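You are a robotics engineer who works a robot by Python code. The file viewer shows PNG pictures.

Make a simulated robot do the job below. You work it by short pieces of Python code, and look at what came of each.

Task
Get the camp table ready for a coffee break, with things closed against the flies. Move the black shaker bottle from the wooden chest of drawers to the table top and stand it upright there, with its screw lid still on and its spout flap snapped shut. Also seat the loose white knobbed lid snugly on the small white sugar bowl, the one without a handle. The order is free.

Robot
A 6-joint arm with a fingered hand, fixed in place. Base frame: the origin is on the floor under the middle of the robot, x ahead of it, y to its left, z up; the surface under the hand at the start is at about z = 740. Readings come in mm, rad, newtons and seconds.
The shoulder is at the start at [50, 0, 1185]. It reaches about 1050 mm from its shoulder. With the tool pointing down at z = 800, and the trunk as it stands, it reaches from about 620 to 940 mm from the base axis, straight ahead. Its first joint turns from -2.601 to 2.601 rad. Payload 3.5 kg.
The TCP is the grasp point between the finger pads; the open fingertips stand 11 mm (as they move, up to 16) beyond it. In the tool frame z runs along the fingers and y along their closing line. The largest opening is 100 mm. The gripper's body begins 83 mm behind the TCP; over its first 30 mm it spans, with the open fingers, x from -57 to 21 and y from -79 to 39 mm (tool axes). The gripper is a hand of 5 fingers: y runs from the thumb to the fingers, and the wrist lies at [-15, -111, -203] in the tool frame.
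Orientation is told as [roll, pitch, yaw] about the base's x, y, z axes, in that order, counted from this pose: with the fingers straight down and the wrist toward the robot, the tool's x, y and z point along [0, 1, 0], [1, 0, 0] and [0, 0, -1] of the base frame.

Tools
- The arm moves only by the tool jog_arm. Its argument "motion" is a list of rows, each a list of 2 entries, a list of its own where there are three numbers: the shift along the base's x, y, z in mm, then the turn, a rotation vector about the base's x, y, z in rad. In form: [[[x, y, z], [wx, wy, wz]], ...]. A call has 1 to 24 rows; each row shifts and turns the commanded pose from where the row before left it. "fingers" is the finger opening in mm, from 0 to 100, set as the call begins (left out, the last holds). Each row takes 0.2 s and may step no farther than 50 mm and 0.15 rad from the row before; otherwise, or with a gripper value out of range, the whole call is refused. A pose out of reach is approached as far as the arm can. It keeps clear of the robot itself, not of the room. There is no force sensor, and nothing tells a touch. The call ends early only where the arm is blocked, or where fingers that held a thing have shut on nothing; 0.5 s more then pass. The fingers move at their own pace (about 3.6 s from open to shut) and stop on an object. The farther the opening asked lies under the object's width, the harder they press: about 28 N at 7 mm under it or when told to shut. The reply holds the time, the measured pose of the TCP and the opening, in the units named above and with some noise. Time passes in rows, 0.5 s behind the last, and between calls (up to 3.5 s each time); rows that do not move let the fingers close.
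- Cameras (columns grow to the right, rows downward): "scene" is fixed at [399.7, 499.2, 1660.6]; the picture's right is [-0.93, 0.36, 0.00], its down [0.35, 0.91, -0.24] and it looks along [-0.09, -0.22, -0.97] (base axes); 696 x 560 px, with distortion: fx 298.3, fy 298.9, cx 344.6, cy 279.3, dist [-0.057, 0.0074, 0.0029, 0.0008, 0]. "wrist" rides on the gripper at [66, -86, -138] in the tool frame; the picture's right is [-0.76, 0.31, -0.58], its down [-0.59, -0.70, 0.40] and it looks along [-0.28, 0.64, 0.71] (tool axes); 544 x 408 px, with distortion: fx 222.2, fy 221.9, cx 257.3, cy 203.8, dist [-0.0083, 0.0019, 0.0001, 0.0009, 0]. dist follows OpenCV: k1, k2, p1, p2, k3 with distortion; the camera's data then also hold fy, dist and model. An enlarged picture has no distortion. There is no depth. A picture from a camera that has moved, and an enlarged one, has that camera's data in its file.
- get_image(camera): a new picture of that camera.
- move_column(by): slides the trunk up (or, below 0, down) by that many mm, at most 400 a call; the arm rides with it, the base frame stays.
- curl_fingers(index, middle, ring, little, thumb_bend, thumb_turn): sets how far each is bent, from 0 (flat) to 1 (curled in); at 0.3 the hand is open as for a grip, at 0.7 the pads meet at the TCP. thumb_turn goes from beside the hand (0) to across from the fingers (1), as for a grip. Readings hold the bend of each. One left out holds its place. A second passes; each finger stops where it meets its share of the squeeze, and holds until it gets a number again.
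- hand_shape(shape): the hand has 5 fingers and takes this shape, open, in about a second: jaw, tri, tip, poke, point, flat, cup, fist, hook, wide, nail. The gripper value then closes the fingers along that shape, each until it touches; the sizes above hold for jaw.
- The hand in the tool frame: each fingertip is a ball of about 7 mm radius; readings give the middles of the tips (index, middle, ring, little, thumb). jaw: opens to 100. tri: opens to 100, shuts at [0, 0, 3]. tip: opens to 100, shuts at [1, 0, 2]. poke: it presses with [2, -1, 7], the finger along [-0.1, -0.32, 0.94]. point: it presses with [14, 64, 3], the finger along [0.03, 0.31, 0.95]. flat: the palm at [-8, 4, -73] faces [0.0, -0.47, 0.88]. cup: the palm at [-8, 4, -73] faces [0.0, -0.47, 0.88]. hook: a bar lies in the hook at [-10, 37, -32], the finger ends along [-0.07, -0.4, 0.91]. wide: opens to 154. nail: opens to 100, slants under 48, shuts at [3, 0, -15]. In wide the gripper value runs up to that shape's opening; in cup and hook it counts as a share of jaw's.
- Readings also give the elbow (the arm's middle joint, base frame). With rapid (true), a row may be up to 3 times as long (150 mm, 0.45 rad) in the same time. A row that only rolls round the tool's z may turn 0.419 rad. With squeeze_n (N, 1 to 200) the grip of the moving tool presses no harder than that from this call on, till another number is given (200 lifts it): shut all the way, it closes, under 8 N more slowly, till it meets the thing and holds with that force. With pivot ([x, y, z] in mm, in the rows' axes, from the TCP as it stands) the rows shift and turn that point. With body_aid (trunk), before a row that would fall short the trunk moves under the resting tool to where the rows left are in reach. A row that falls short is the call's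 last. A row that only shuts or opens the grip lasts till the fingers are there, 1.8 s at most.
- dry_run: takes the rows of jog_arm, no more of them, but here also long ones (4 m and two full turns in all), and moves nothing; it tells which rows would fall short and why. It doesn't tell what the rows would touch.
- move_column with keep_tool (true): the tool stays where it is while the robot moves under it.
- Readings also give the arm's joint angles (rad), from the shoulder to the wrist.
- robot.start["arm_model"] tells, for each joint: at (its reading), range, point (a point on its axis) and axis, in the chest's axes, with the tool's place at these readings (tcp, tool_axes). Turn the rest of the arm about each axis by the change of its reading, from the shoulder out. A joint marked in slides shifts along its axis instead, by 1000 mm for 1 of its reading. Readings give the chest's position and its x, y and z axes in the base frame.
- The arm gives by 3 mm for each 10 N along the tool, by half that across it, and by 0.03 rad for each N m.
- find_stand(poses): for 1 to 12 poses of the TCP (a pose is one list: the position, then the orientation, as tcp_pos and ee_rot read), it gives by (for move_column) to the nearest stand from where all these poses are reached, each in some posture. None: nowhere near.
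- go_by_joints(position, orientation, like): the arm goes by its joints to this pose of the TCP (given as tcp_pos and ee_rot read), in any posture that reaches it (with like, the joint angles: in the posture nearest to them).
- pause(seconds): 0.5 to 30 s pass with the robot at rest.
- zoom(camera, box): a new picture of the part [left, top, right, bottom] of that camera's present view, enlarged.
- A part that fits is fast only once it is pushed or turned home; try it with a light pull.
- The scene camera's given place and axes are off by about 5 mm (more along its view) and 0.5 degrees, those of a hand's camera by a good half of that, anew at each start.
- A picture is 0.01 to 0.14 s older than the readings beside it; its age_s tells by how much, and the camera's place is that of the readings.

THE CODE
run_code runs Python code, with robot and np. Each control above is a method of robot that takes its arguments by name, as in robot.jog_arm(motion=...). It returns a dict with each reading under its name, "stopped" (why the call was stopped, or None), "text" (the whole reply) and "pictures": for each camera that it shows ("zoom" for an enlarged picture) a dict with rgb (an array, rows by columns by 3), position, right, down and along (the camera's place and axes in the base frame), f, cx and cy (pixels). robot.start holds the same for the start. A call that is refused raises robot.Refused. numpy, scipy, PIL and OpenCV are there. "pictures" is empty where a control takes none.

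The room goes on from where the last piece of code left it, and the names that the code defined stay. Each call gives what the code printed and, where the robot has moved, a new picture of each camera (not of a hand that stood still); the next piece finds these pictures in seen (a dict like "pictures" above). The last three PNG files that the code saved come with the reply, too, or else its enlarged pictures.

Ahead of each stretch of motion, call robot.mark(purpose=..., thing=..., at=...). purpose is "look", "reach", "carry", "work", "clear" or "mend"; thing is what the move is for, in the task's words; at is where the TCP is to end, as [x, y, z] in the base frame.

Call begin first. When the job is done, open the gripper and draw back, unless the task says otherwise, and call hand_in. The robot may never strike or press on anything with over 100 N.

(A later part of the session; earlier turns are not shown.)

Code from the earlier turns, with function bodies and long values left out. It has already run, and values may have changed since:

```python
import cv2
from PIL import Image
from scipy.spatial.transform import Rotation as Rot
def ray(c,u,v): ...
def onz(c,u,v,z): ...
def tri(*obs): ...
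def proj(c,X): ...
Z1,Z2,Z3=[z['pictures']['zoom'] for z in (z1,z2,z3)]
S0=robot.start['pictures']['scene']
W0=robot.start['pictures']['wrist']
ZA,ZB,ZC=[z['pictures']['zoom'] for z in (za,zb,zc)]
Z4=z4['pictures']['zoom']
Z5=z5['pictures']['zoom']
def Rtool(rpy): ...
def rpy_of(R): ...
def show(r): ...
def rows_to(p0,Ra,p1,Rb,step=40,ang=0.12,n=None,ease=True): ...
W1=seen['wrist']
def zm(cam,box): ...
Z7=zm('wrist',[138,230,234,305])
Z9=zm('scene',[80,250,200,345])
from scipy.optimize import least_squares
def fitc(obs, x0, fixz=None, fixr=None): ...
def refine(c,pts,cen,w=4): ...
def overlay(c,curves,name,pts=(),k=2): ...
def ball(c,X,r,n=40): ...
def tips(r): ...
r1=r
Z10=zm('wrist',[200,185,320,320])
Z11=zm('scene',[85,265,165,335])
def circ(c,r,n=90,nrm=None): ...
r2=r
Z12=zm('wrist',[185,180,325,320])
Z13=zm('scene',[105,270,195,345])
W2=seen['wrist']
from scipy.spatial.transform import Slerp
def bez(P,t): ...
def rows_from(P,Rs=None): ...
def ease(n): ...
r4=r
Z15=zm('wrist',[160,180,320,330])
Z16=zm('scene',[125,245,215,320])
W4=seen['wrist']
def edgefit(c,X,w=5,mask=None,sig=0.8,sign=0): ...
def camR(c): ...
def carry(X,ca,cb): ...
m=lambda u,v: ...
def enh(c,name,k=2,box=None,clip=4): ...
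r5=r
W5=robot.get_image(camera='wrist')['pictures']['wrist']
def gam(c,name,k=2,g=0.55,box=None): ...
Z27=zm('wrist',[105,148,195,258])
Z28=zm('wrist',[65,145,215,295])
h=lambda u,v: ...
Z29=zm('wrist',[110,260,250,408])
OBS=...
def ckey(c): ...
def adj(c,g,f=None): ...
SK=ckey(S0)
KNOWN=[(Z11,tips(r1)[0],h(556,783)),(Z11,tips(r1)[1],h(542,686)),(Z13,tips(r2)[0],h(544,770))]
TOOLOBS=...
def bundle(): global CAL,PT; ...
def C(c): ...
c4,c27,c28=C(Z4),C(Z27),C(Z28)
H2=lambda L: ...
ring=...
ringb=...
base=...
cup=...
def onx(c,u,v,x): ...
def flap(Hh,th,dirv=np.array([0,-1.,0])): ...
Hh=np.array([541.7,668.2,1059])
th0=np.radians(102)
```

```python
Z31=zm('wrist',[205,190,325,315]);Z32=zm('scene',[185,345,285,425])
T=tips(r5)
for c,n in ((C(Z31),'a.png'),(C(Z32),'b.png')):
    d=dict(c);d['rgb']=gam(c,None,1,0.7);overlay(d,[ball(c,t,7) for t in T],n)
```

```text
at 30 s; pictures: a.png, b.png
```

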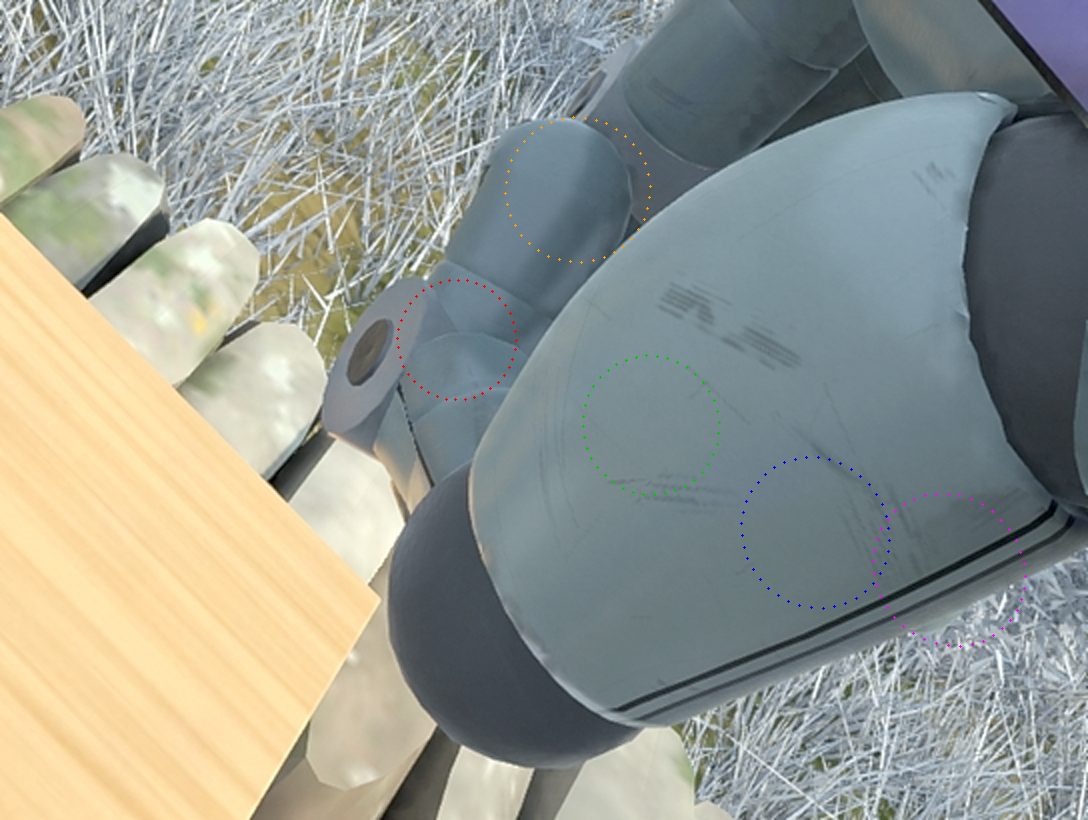

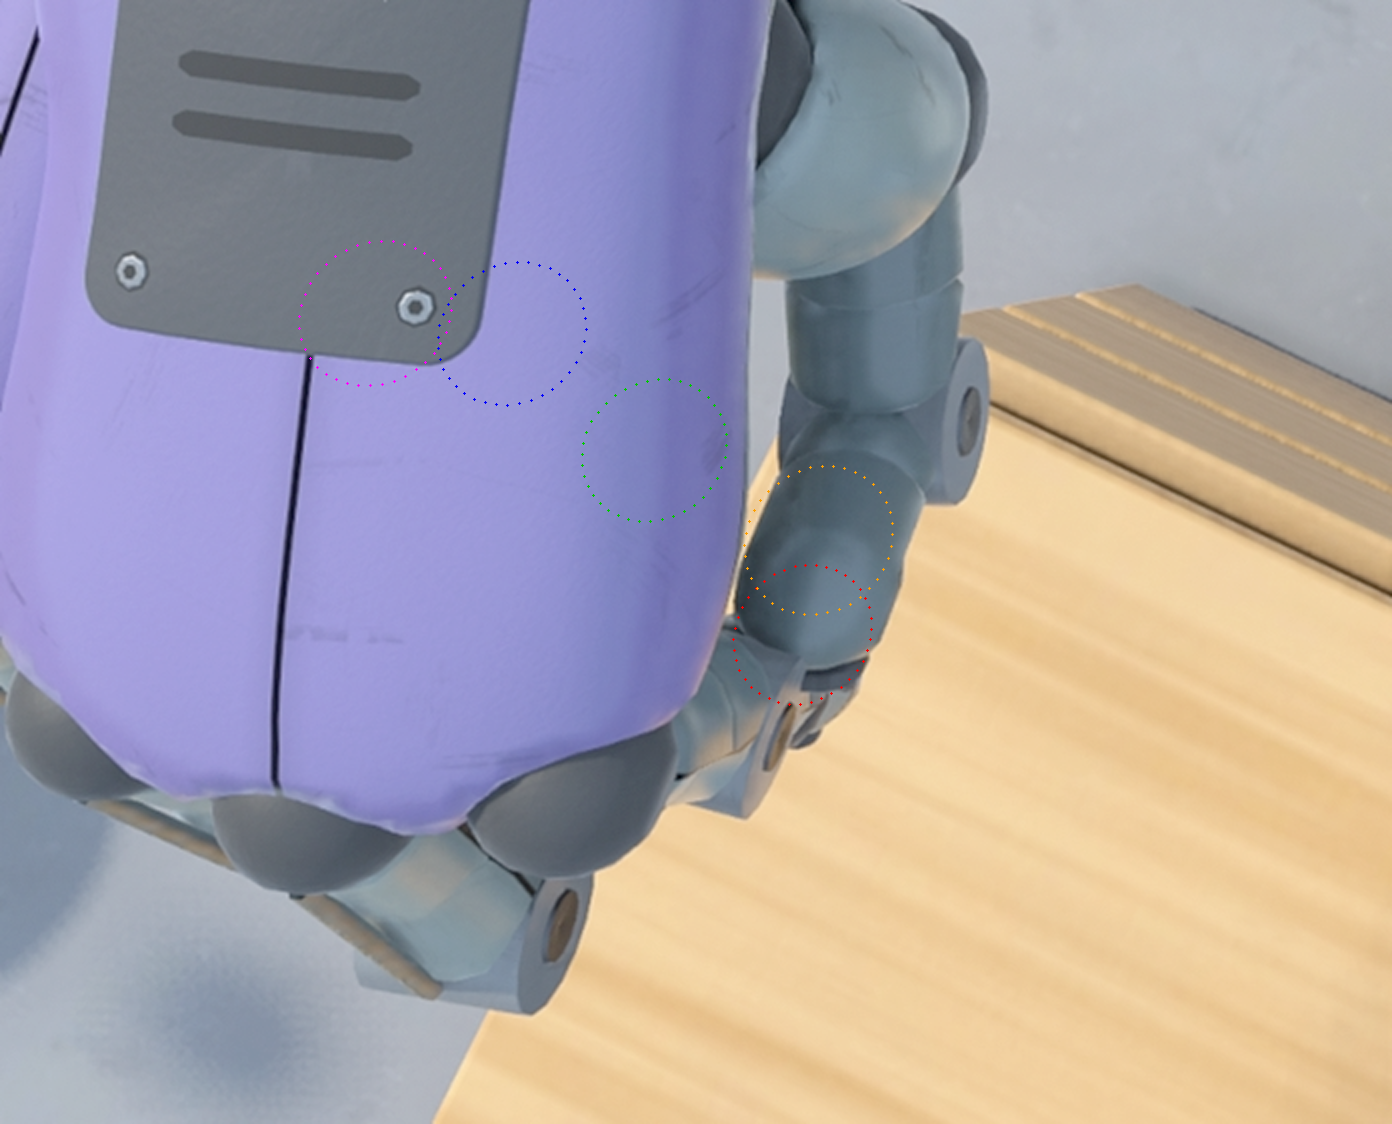

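```python
R5=Rtool(r5['ee_rot']);p5=np.array(r5['tcp_pos'])
tl=lambda X:R5.T@(X-p5)
X,e=tri((C(Z31),*h(370,352)),(C(Z32),*h(970,421)));print('thumb IP disk',tl(X),e,X-T[0])
X,e=tri((C(Z31),*h(555,600)),(C(Z32),*h(872,105)));print('thumb MCP',tl(X),e,X-T[0])
def ontoolx(c,u,v,x):
    p,d=ray(c,u,v);p=tl(p);d=R5.T@d;return p+d*(x-p[0])/d[0]
for x in (10,13,16): print(x,'DIP',ontoolx(C(Z32),*h(780,738),x),'PIP',ontoolx(C(Z32),*h(561,925),x))
X,e=tri((C(Z12),*h(654,22)),(C(Z13),*h(396,805)));print('index PIP in tri .51',Rtool(r2['ee_rot']).T@(X-r2['tcp_pos']),e)
X,e=tri((C(Z15),351,49),(C(Z16),174,298));print('index PIP in tri .65',Rtool(r4['ee_rot']).T@(X-r4['tcp_pos']),e)
```

```text
thumb IP disk [ 19.206 -16.09  -18.399] [0.17, 0.17] [-26.744 -14.001  12.216]
thumb MCP [  7.951 -40.252 -44.996] [0.4, 0.4] [-31.527 -47.168  29.389]
10 DIP [ 10.     17.468 -21.025] PIP [ 10.     41.712 -65.746]
13 DIP [ 13.     18.913 -30.422] PIP [ 13.     42.626 -74.165]
16 DIP [ 16.     20.357 -39.819] PIP [ 16.     43.54  -82.583]
index PIP in tri .51 [ 17.687  36.022 -34.714] [0.18, 0.18]
index PIP in tri .65 [ 18.772  20.812 -34.133] [0.22, 0.22]
at 30 s; pictures: none, as the robot has not moved
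```

```python
tipT=np.array(r5['fingertips'][0])
def fpos(th,u,w): return Hh+u*np.array([0,-np.cos(th),np.sin(th)])+w*np.array([0,np.sin(th),np.cos(th)])
Rb=Rtool([0,-0.12,np.radians(62)]);Ra=Rtool([0,-0.33,np.radians(62)])
F0=np.array([560.2,490.5,1206])+Ra@tipT;F1=np.array([542.2,701.5,1111])
s=ease(15)
F=bez([F0,F0+[-12,130,0],F1+[0,12,75],F1+[0,8,40],F1],s);Rs=Slerp([0,1],Rot.from_matrix([Ra,Rb]))(np.clip(s/0.85,0,1)).as_matrix()
P=F-Rs@tipT;print(F)
rows=rows_from(P,Rs);print(robot.dry_run(motion=rows)['text'])
robot.mark(purpose='reach',thing='spout flap of the black shaker bottle',at=P[-1].tolist())
r=robot.jog_arm(motion=rows);show(r);r6=r;print(tips(r)[0])
Z33=zm('wrist',[95,200,275,360]);Z34=zm('scene',[255,425,365,520])
for c,n in ((C(Z33),'a.png'),(C(Z34),'b.png')):
    d=dict(c);d['rgb']=gam(c,None,1,0.6);overlay(d,flap(Hh,th0)+[ball(c,tips(r)[0],7),circ([541.6,622.6,1058.4],11.4)],n)
```

```text
[[ 560.083  494.753 1205.999]
 [ 559.477  501.337 1205.979]
 [ 557.837  519.414 1205.718]
 [ 555.486  545.94  1204.724]
 [ 552.782  577.37  1202.42 ]
 [ 550.064  609.975 1198.304]
 [ 547.607  640.294 1192.08 ]
 [ 545.597  665.628 1183.72 ]
 [ 544.114  684.431 1173.493]
 [ 543.14   696.461 1161.935]
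 [ 542.585  702.631 1149.791]
 [ 542.322  704.592 1137.931]
 [ 542.226  704.186 1127.271]
 [ 542.203  702.958 1118.699]
 [ 542.2    701.903 1113.034]
 [ 542.2    701.5   1111.   ]]
every row is in reach
fingertips at the last pose, as now bent (base frame): [[543.0, 702.0, 1110.0], [546.0, 683.0, 1134.0], [555.0, 669.0, 1144.0], [566.0, 664.0, 1150.0], [529.0, 700.0, 1146.0]]
{'stopped': None, 'time': 33.1, 'tcp_pos': [541.3, 698.8, 1110.3], 'ee_rot': [0.007, -0.123, 1.081], 'opening': 0.3, 'shape': 'poke', 'bend': [0.73, 0.91, 0.94, 0.96, 1.0, 1.0], 'fingertips': [[3.0, 2.2, 0.3], [-8.8, -10.9, -31.5], [-23.8, -17.3, -41.2], [-34.9, -15.9, -48.5], [6.5, -2.7, -39.4]], 'joint angles': [-0.909, 1.909, 0.0, 0.283, 0.136, -1.15, -0.175], 'chest position': [0.7, 1.5, 1046.3]}
[ 539.694  702.169 1110.293]
at 33 s; pictures: scene, wrist, a.png, b.png
```

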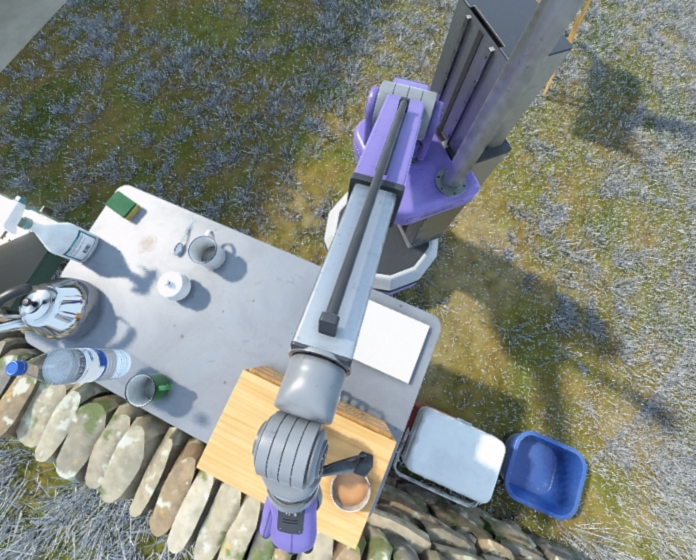

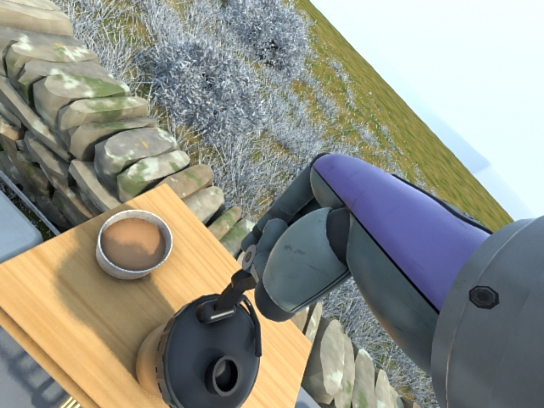

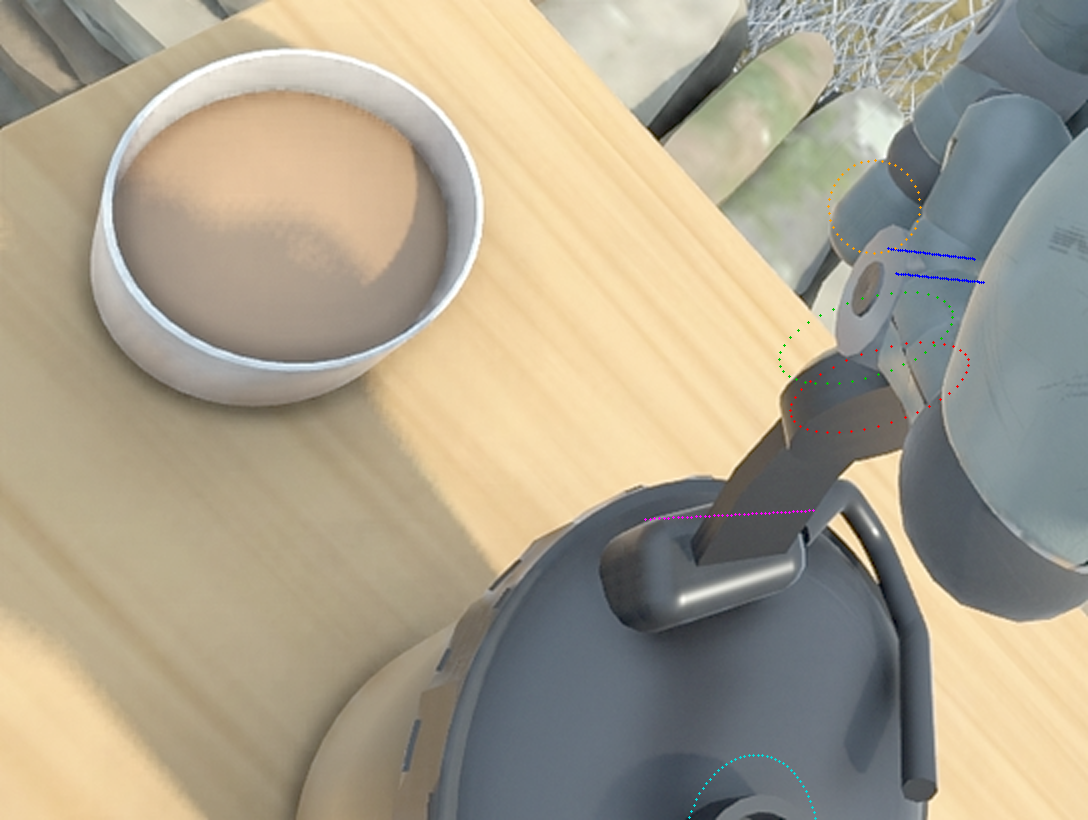

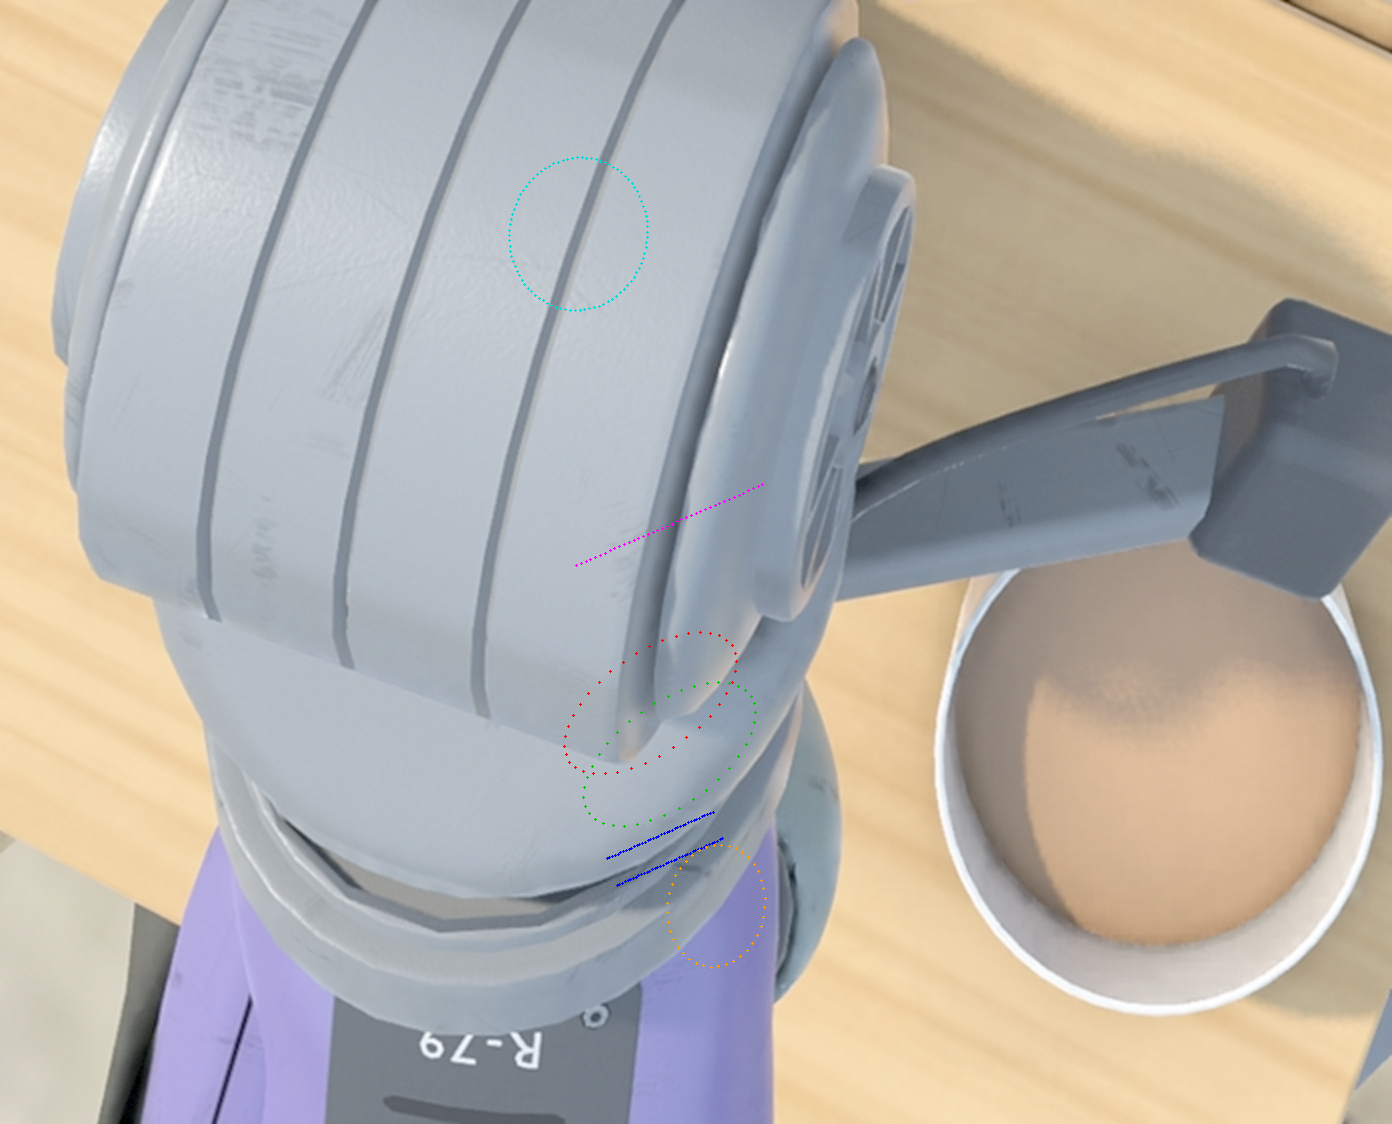

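```python
W6=seen['wrist']
Z35=zm('wrist',[130,262,290,408]);Z36=zm('wrist',[90,170,220,290])
c=C(Z35);d=dict(c);d['rgb']=gam(c,None,1,0.6);overlay(d,[circ(ring[0][:3],ring[0][3]),circ(base[0][:3],base[0][3]),circ([541.6,622.6,1058.4],11.4)],'a.png',proj(c,[PT[k] for k in ('armA','armB','loopend','loopend2')]))
c=C(Z36);overlay(c,[circ(cup[0][:3],cup[0][3])],'b.png',proj(c,PT['cBR']))
print(W5['position'],Z27['position'],Z28['position'],p5+R5@[66,-86,-138]);print(W6['position'],r6['tcp_pos']+Rtool(r6['ee_rot'])@[66,-86,-138])
for W,rr in ((W0,robot.start),(W1,r1),(W2,r2),(W4,r4),(W5,r5),(W6,r6)):
    R=Rtool(rr['ee_rot']);print(R.T@(W['position']-rr['tcp_pos']),R.T@W['along'],R.T@W['right'])
```

```text
[ 444.1  409.6 1307.5] [ 444.1  409.6 1307.5] [ 444.1  409.6 1307.5] [ 442.993  409.537 1308.679]
[ 436.2  637.1 1237.8] [ 435.769  639.088 1237.161]
[  65.232  -84.497 -138.396] [-0.279  0.642  0.714] [-0.757  0.31  -0.575]
[  66.029  -85.377 -138.828] [-0.281  0.643  0.713] [-0.757  0.308 -0.576]
[  65.228  -84.677 -139.727] [-0.281  0.642  0.713] [-0.757  0.308 -0.576]
[  67.724  -85.984 -139.732] [-0.283  0.644  0.711] [-0.755  0.308 -0.579]
[  65.045  -85.84  -136.702] [-0.283  0.642  0.713] [-0.757  0.307 -0.577]
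[  64.69   -87.462 -138.834] [-0.284  0.642  0.712] [-0.756  0.307 -0.578]
at 33 s; pictures: a.png, b.png
```

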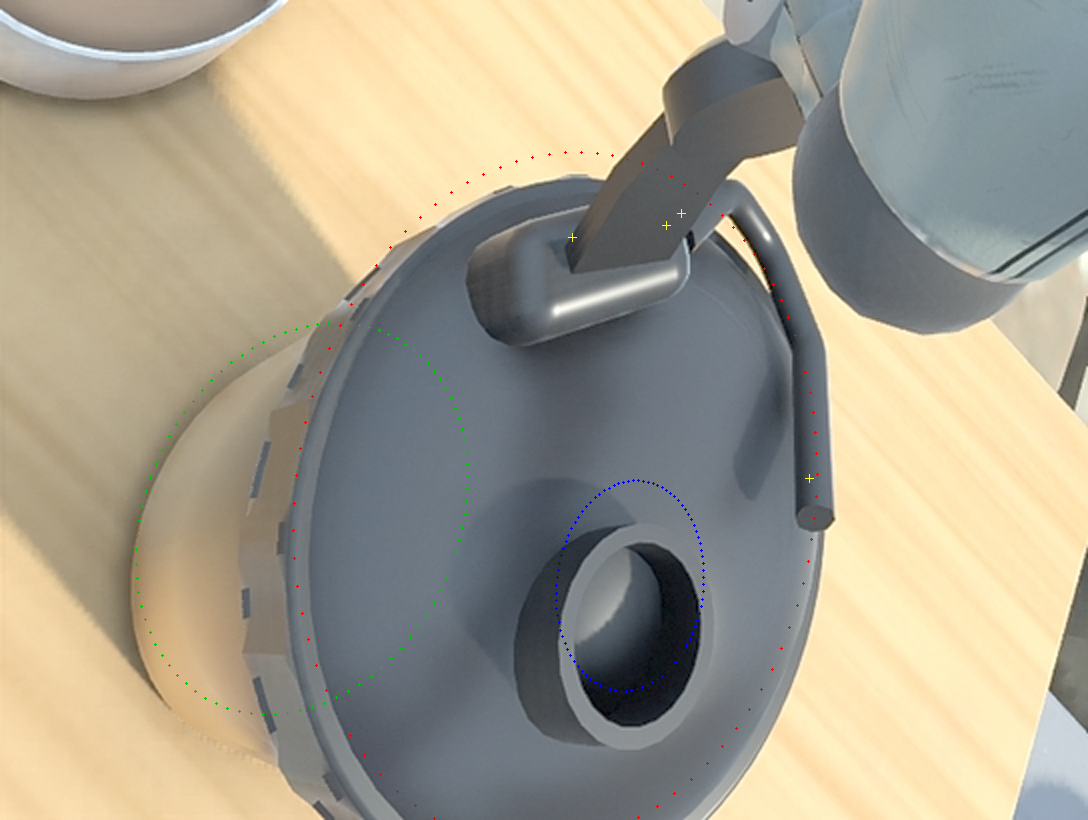

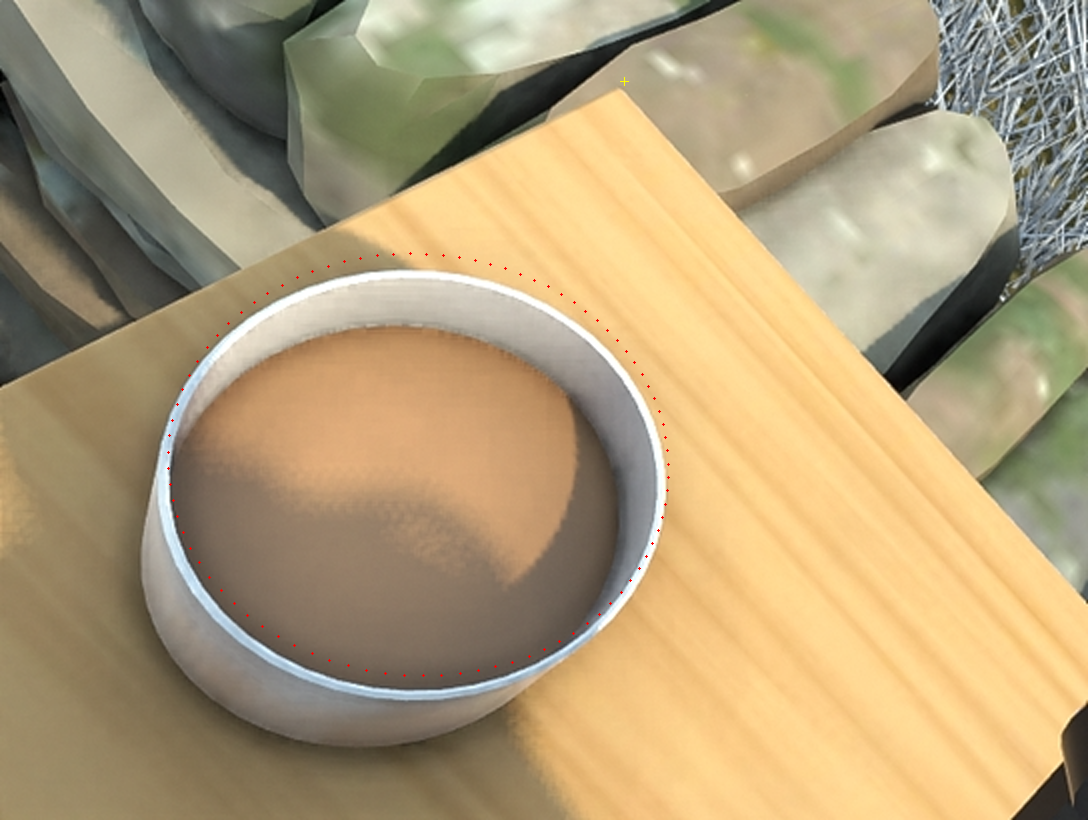

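```python
OBS['spout'].append((Z35,*h(638,634)))
OBS['armA'].append((Z35,*h(574,272)));OBS['armB'].append((Z35,*h(670,258)))
OBS['loopend'].append((Z35,*h(815,518)));OBS['loopend2'].append((Z35,*h(689,243)))
OBS['cBR'].append((Z36,*h(621,88)))
cc=lambda Z,pts:proj(C(Z),fitc([(C(Z),pts)],cup[0],fixz=cup[0][2])[0][:3])[0]
OBS['cup']=[(Z1,*cc(Z1,[(511,313),(600,410),(510,517),(421,415)])),(Z28,*cc(Z28,H2([(192,200),(295,135),(481,255),(370,322),(260,290),(420,170)]))),(Z36,*cc(Z36,H2([(159,480),(405,269),(666,490),(415,700),(240,640),(560,313)])))]
bundle()
c35=C(Z35);c4,c27,c28=C(Z4),C(Z27),C(Z28)
ring=fitc([(c4,H2([(640,166),(760,190),(860,280),(906,440),(890,570),(358,480),(385,350),(480,225),(400,640)])),(c27,H2([(298,520),(330,432),(420,383),(766,600),(735,690),(600,748),(450,718),(340,630)]))],[541,634,1040,45]);print('ring top',ring)
base=fitc([(c4,H2([(620,108),(680,73),(735,65),(800,82),(860,128),(900,200)])),(c28,H2([(317,645),(328,688),(370,726),(430,743),(490,736)])),(c35,H2([(134,580),(150,480),(200,400),(260,357),(150,680)]))],[541,634,905,35]);print('base',base)
print(CAL[2][ckey(Z35)])
# fingertip in this view
pc,dc=ray(C(Z33),*h(876,211));Ft=tips(r6)[0];print('tip seen',pc+dc*np.dot(Ft-pc,dc),Ft)
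print(C(Z35)['position'],carry(tips(r1)[0]*0+np.array(r1['tcp_pos'])+Rtool(r1['ee_rot'])@np.array(r6['fingertips'][0]),C(W1),C(W6)))
```

```text
scene [-1.844 -4.613  5.775 -0.002 -0.003 -0.001] wrist [ 0.503  0.444  1.502  0.002 -0.002  0.001] cost 11.595505192344653
spot1 [854.384 271.735 738.76 ] [0.3, 0.2, 0.5, 0.2, 0.2]
spot2 [868.419 229.561 738.935] [0.3, 0.1, 0.1, 0.2, 0.4]
spot3 [791.022 161.084 740.028] [0.4, 0.4, 0.5]
knob [925.377 180.627 771.732] [0.1, 0.2, 1.0, 0.3]
cFL [647.589 444.656 905.946] [0.5, 0.2]
cBL [814.684 614.385 907.253] [0.5, 0.5, 0.8]
cBR [533.105 893.907 909.732] [0.5, 1.3, 0.2, 0.5]
spout [ 539.679  617.768 1063.313] [1.1, 1.0, 0.3]
tipA [ 531.918  680.913 1124.646] [0.1, 0.2]
tipB [ 547.773  681.083 1123.747] [0.3, 0.4]
capface [ 538.884  671.089 1107.366] [0.3, 0.4]
armA [ 533.025  660.813 1063.254] [0.5, 0.6, 0.1]
armB [ 548.624  661.562 1064.49 ] [0.2, 0.3, 0.1]
loopend [ 571.334  625.354 1062.322] [0.9, 0.6, 0.4]
loopend2 [ 557.559  664.647 1056.123] [1.5, 0.8, 0.7]
spot4 [763.911 448.492 741.227] [0.1, 0.2]
cup [493.627 764.667 950.435] [0.5, 0.2, 0.4]
ring top (array([ 549.324,  633.715, 1036.006,   45.182]), 0.30304084128274134)
base (array([549.84 , 634.548, 915.52 ,  36.928]), 0.4178073972890483)
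[ 0.193  0.3   -0.102 -0.    -0.    -0.   ]
tip seen [ 540.179  701.779 1110.488] [ 539.694  702.169 1110.293]
[ 437.762  637.71  1236.84 ] [ 540.615  699.452 1109.905]
at 33 s; pictures: none, as the robot has not moved
```

```python
Hh=np.array([539.9,663.2,1063.4]);tipT=np.array(r6['fingertips'][0])
Fc=np.array([540.3,700.5,1110.1])
ths=np.radians([108,103,98,92,85,78,71,64,58])
F=np.array([Fc]+[fpos(t,55.5,15.7) for t in ths]);print(F)
robot.mark(purpose='work',thing='spout flap of the black shaker bottle',at=(F[-1]-Rb@tipT).tolist())
r=robot.jog_arm(motion=rows_from(F));show(r);r7=r;print(tips(r)[0]);Fc=F[-1]
Z37=zm('wrist',[125,215,305,365])
c=C(Z37);d=dict(c);d['rgb']=gam(c,None,1,0.6);overlay(d,flap(Hh,ths[-1])+[ball(c,tips(r)[0],7),circ(PT['spout'],11.2),circ(ring[0][:3],ring[0][3]),circ(base[0][:3],base[0][3])],'a.png')
```

```text
[[ 540.3    700.5   1110.1  ]
 [ 539.9    695.282 1111.332]
 [ 539.9    690.982 1113.946]
 [ 539.9    686.471 1116.175]
 [ 539.9    680.827 1118.318]
 [ 539.9    674.003 1120.057]
 [ 539.9    667.018 1120.951]
 [ 539.9    659.976 1120.988]
 [ 539.9    652.981 1120.165]
 [ 539.9    647.104 1118.786]]
{'stopped': None, 'time': 35.4, 'tcp_pos': [543.3, 644.5, 1119.7], 'ee_rot': [0.007, -0.123, 1.081], 'opening': 0.3, 'shape': 'poke', 'bend': [0.73, 0.91, 0.94, 0.96, 1.0, 1.0], 'fingertips': [[3.0, 2.2, 0.3], [-8.8, -10.9, -31.5], [-23.8, -17.3, -41.2], [-34.9, -15.9, -48.5], [6.5, -2.7, -39.4]], 'joint angles': [-0.86, 1.941, 0.0, 0.248, 0.169, -1.187, -0.218], 'chest position': [0.7, 1.4, 1046.3]}
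[ 541.694  647.869 1119.693]
at 35 s; pictures: scene, wrist, a.png
```

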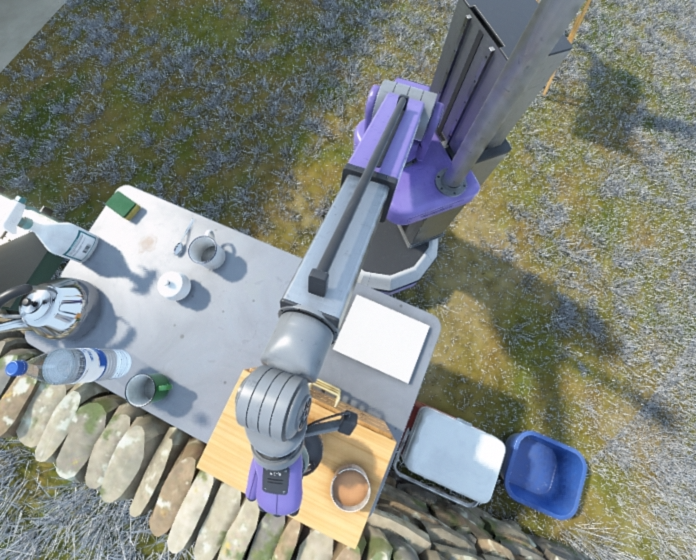

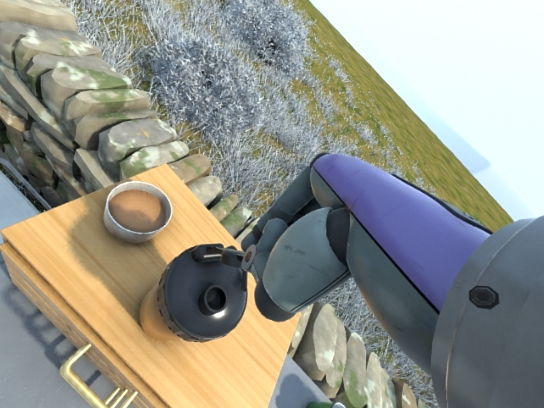

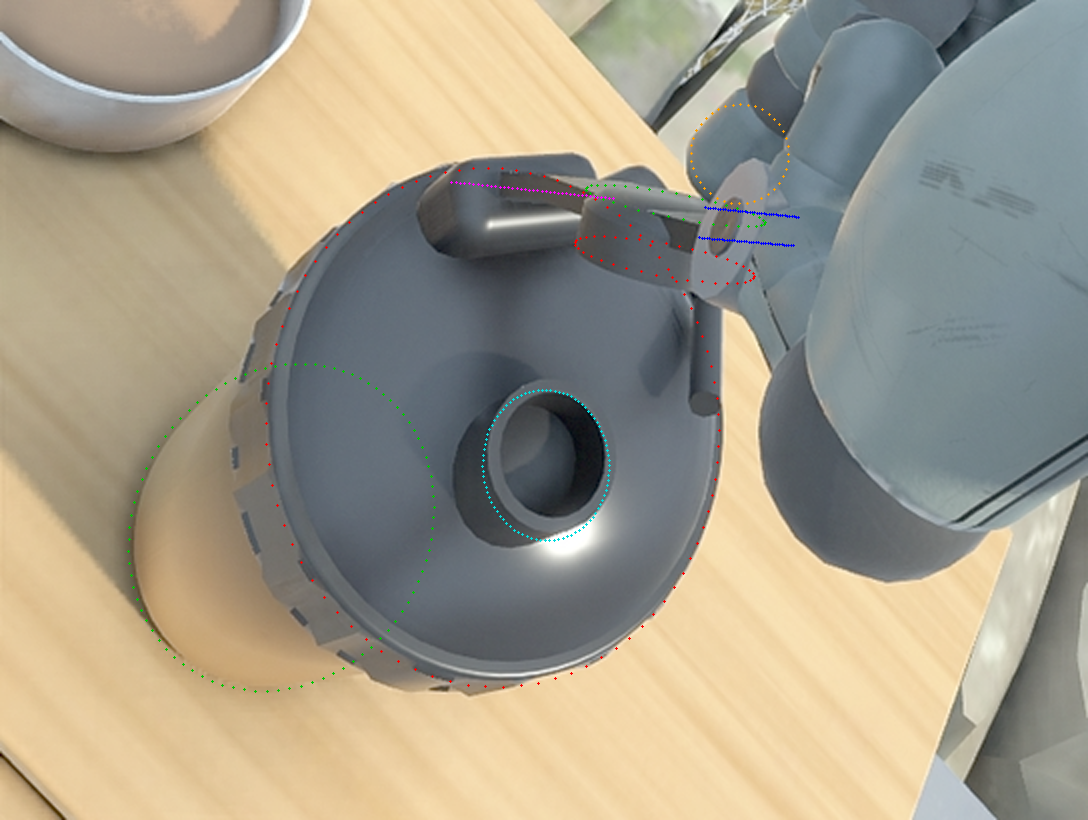

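```python
ths=np.radians([52,44,36,28,20,13,8,4]);us=np.linspace(54,46,8)
F=np.array([Fc]+[fpos(t,u,15.7) for t,u in zip(ths,us)]);print(F)
Rc=Rtool([0,-0.27,np.radians(62)]);Rs=Slerp([0,1],Rot.from_matrix([Rb,Rc]))(ease(8)).as_matrix()
P=F-Rs@tipT
robot.mark(purpose='work',thing='spout flap of the black shaker bottle',at=P[-1].tolist())
r=robot.jog_arm(motion=rows_from(P,Rs));show(r);r8=r;print(tips(r)[0]);Fc=F[-1]
Z38=zm('wrist',[160,195,290,310])
c=C(Z38);d=dict(c);d['rgb']=gam(c,None,1,0.6);overlay(d,flap(Hh,ths[-1])+[ball(c,tips(r)[0],7),circ(PT['spout'],11.2),circ(ring[0][:3],ring[0][3])],'a.png')
gam(c,'b.png')
```

```text
[[ 539.9    647.104 1118.786]
 [ 539.9    642.326 1115.618]
 [ 539.9    636.084 1111.411]
 [ 539.9    630.59  1106.498]
 [ 539.9    625.919 1101.004]
 [ 539.9    622.122 1095.059]
 [ 539.9    619.684 1089.56 ]
 [ 539.9    618.701 1085.508]
 [ 539.9    618.407 1082.271]]
{'stopped': None, 'time': 37.3, 'tcp_pos': [542.0, 615.7, 1082.0], 'ee_rot': [0.002, -0.27, 1.083], 'opening': 0.3, 'shape': 'poke', 'bend': [0.73, 0.91, 0.94, 0.96, 1.0, 1.0], 'fingertips': [[3.0, 2.2, 0.3], [-8.8, -10.9, -31.5], [-23.8, -17.3, -41.2], [-34.9, -15.9, -48.5], [6.5, -2.7, -39.4]], 'joint angles': [-0.824, 1.883, 0.0, 0.183, 0.246, -0.995, -0.293], 'chest position': [0.7, 1.3, 1046.3]}
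[ 540.38   619.049 1082.303]
at 37 s; pictures: scene, wrist, a.png, b.png
```

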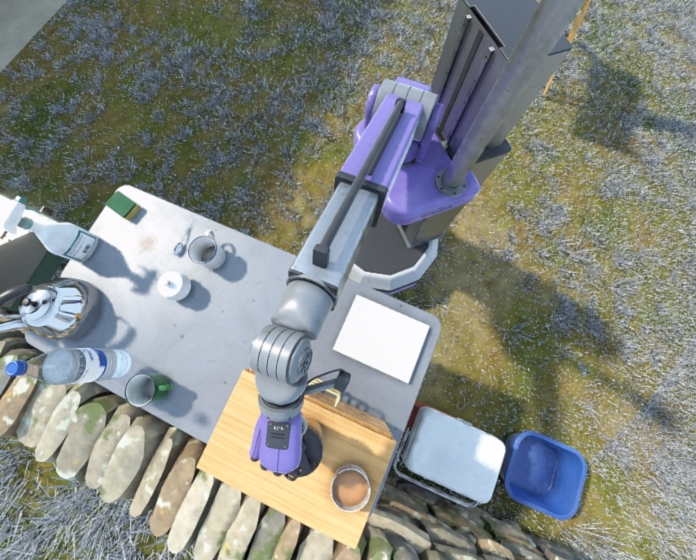

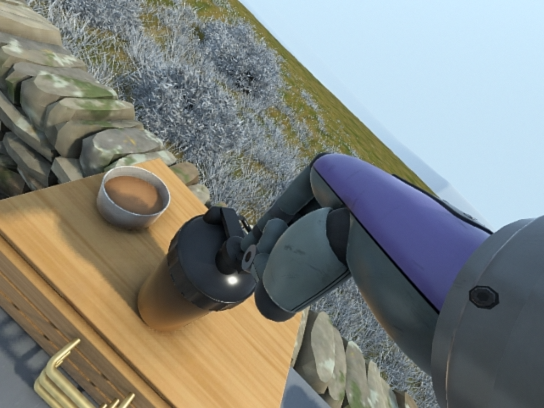

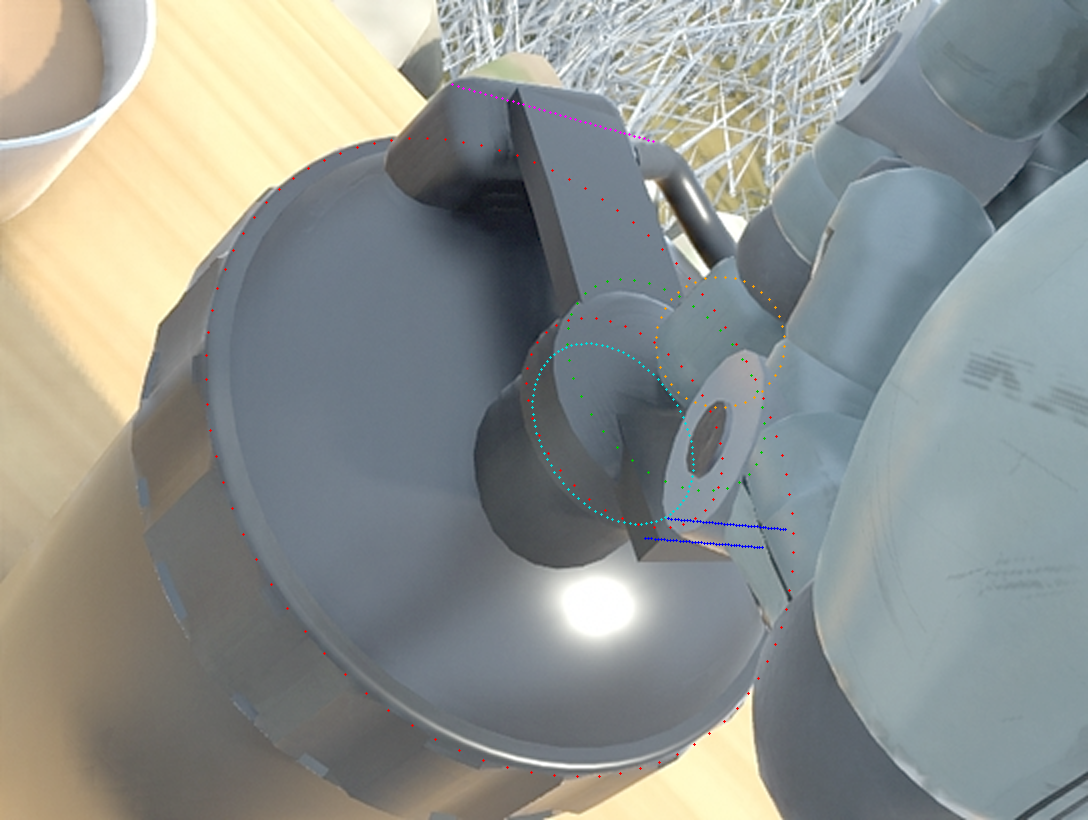

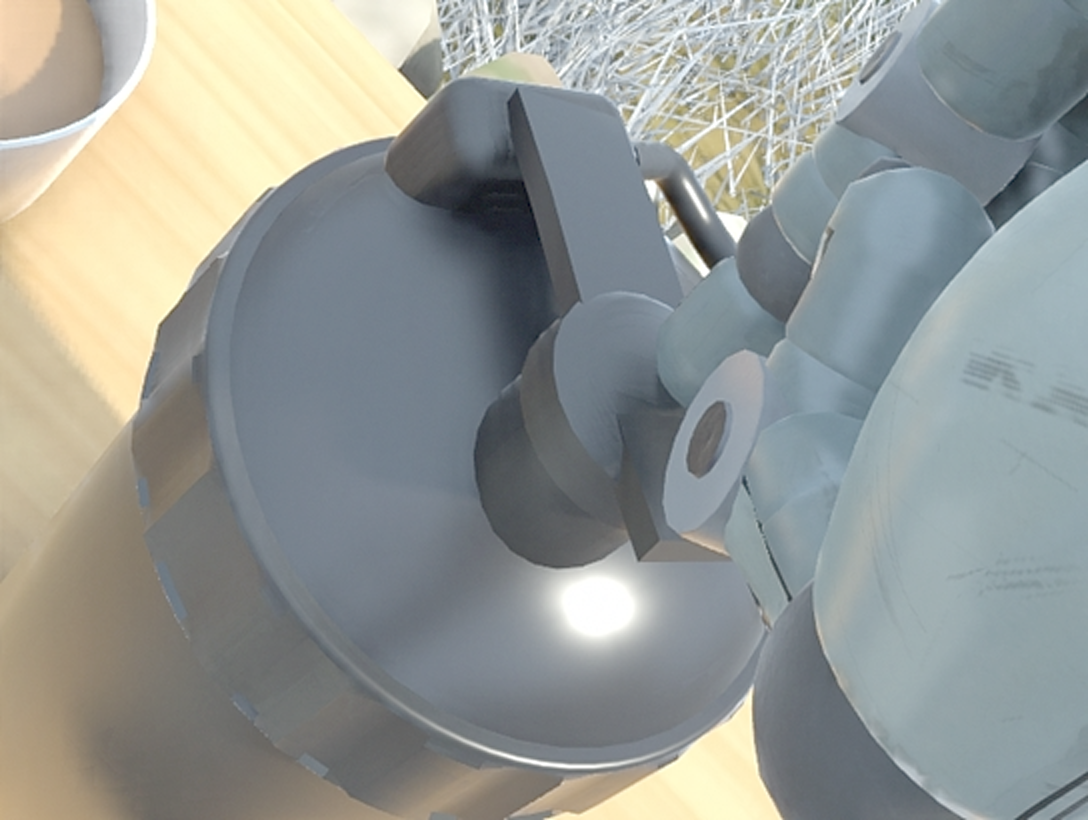

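```python
robot.mark(purpose='work',thing='spout flap of the black shaker bottle',at=[542,615.5,1072])
r=robot.jog_arm(motion=[[[0,0,-2],[0,0,0]]]*5);show(r);r9=r;print(tips(r)[0])
Z39=zm('wrist',[160,195,290,310])
c=C(Z39);d=dict(c);d['rgb']=gam(c,None,1,0.6);overlay(d,flap(Hh,0)+[ball(c,tips(r)[0],7),circ(PT['spout'],11.2),circ(ring[0][:3],ring[0][3])],'a.png')
gam(c,'b.png')
```

```text
{'stopped': None, 'time': 38.8, 'tcp_pos': [541.6, 614.6, 1080.6], 'ee_rot': [0.001, -0.281, 1.082], 'opening': 0.3, 'shape': 'poke', 'bend': [0.72, 0.91, 0.94, 0.96, 1.0, 1.0], 'fingertips': [[2.7, 4.2, 0.8], [-8.8, -10.9, -31.5], [-23.8, -17.3, -41.2], [-34.9, -15.9, -48.5], [6.5, -2.7, -39.4]], 'joint angles': [-0.822, 1.876, 0.0, 0.182, 0.251, -0.981, -0.295], 'chest position': [-0.9, 0.3, 1046.4]}
[ 541.214  619.626 1080.999]
at 39 s; pictures: scene, wrist, a.png, b.png
```

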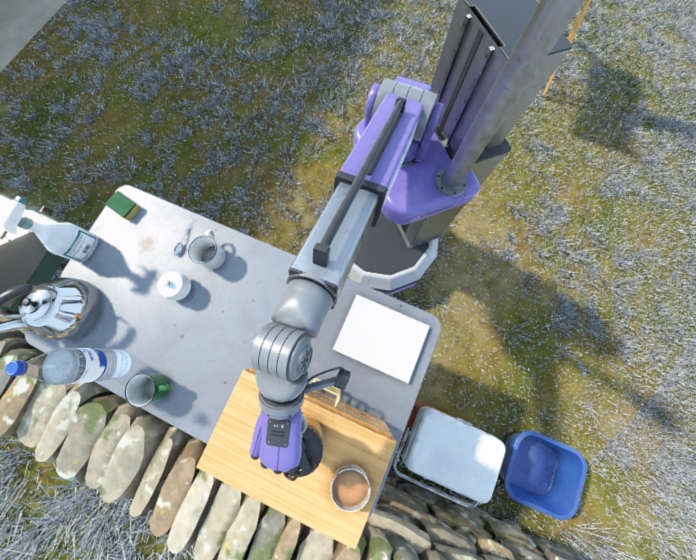

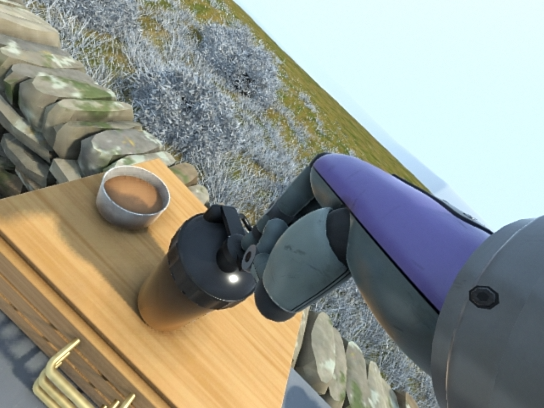

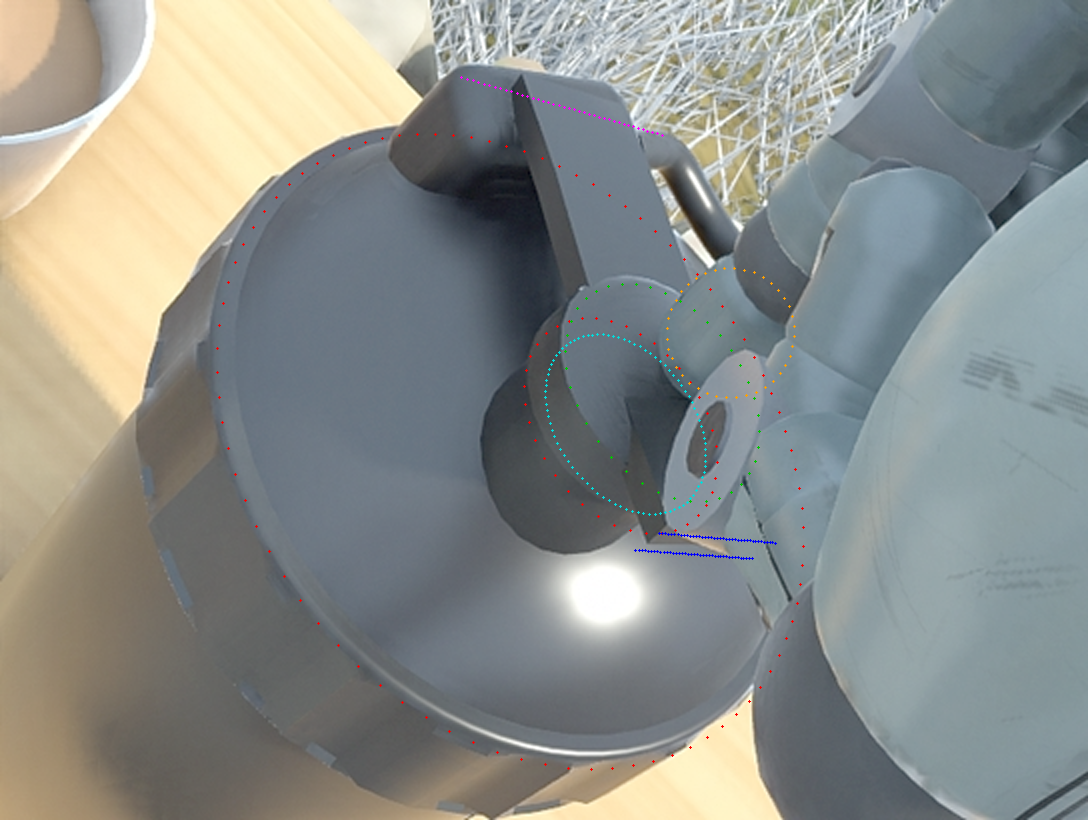

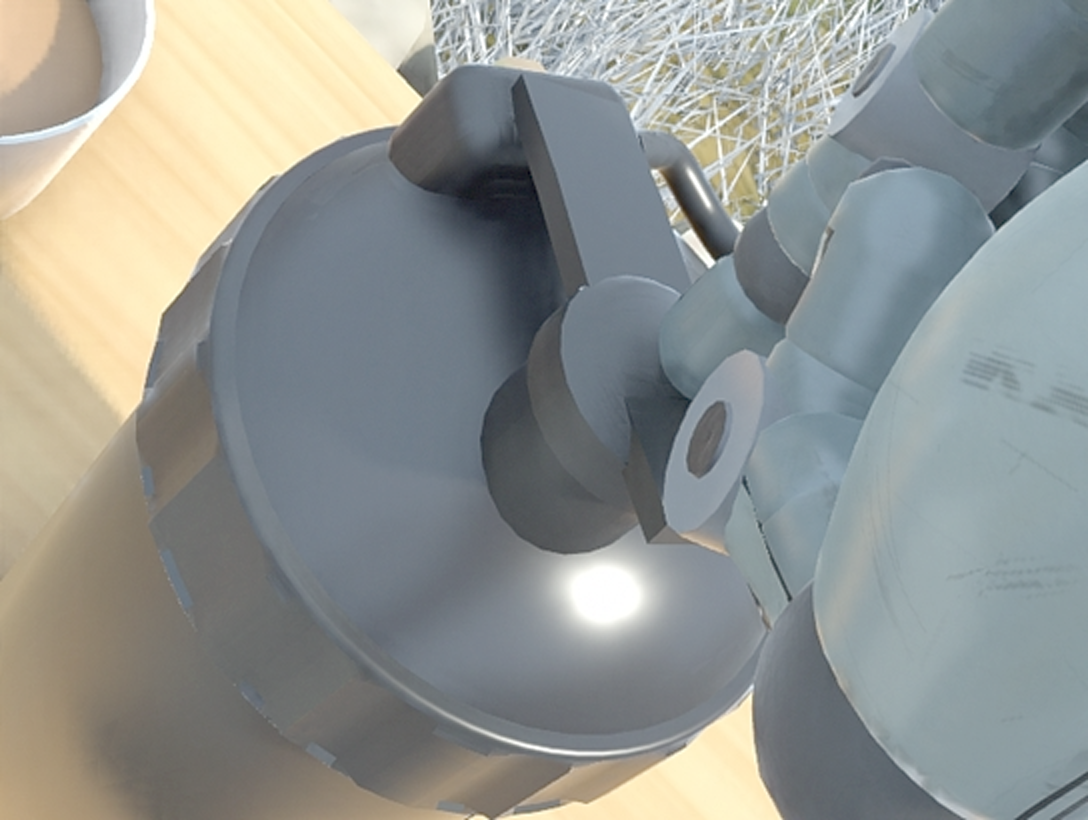

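```python
Z40=zm('wrist',[195,200,275,275]);gam(Z40,'a.png',k=2.5,g=0.5)
for Z,pts in ((Z39,[(521,75),(590,285),(513,93),(570,299),(648,542),(626,397)]),(Z38,[(518,88),(582,300),(509,105),(561,317),(639,560),(618,414)])):
    Q=np.array([onx(C(Z),*h(*p),532.0) for p in pts]);print(Q)
    print('top edge deg',np.degrees(np.arctan2(Q[1,2]-Q[0,2],Q[0,1]-Q[1,1])),'bottom',np.degrees(np.arctan2(Q[3,2]-Q[2,2],Q[2,1]-Q[3,1])))
Q=np.array([onx(C(Z35),*h(*p),532.0) for p in [(574,272),(668,143),(565,248),(663,116)]]);print(Q,np.degrees(np.arctan2(Q[1,2]-Q[0,2],Q[0,1]-Q[1,1])))
gam(Z35,'b.png',k=5,g=0.5,box=[220,0,420,190])
gam(Z37,'c.png',k=5,g=0.5,box=[200,40,400,190])
```

```text
[[ 532.     664.922 1065.038]
 [ 532.     630.31  1070.298]
 [ 532.     663.587 1062.833]
 [ 532.     630.741 1066.421]
 [ 532.     599.126 1071.419]
 [ 532.     614.961 1072.516]]
top edge deg 8.642434216899625 bottom 6.234944533935425
[[ 532.     663.204 1066.075]
 [ 532.     629.318 1070.837]
 [ 532.     662.137 1063.732]
 [ 532.     629.459 1066.679]
 [ 532.     598.167 1072.209]
 [ 532.     613.902 1073.236]]
top edge deg 7.998186787213329 bottom 5.152756358194457
[[ 532.     660.563 1065.145]
 [ 532.     671.706 1092.191]
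 [ 532.     664.128 1062.845]
 [ 532.     675.357 1091.558]] 112.3914094288318
at 39 s; pictures: a.png, b.png, c.png
```

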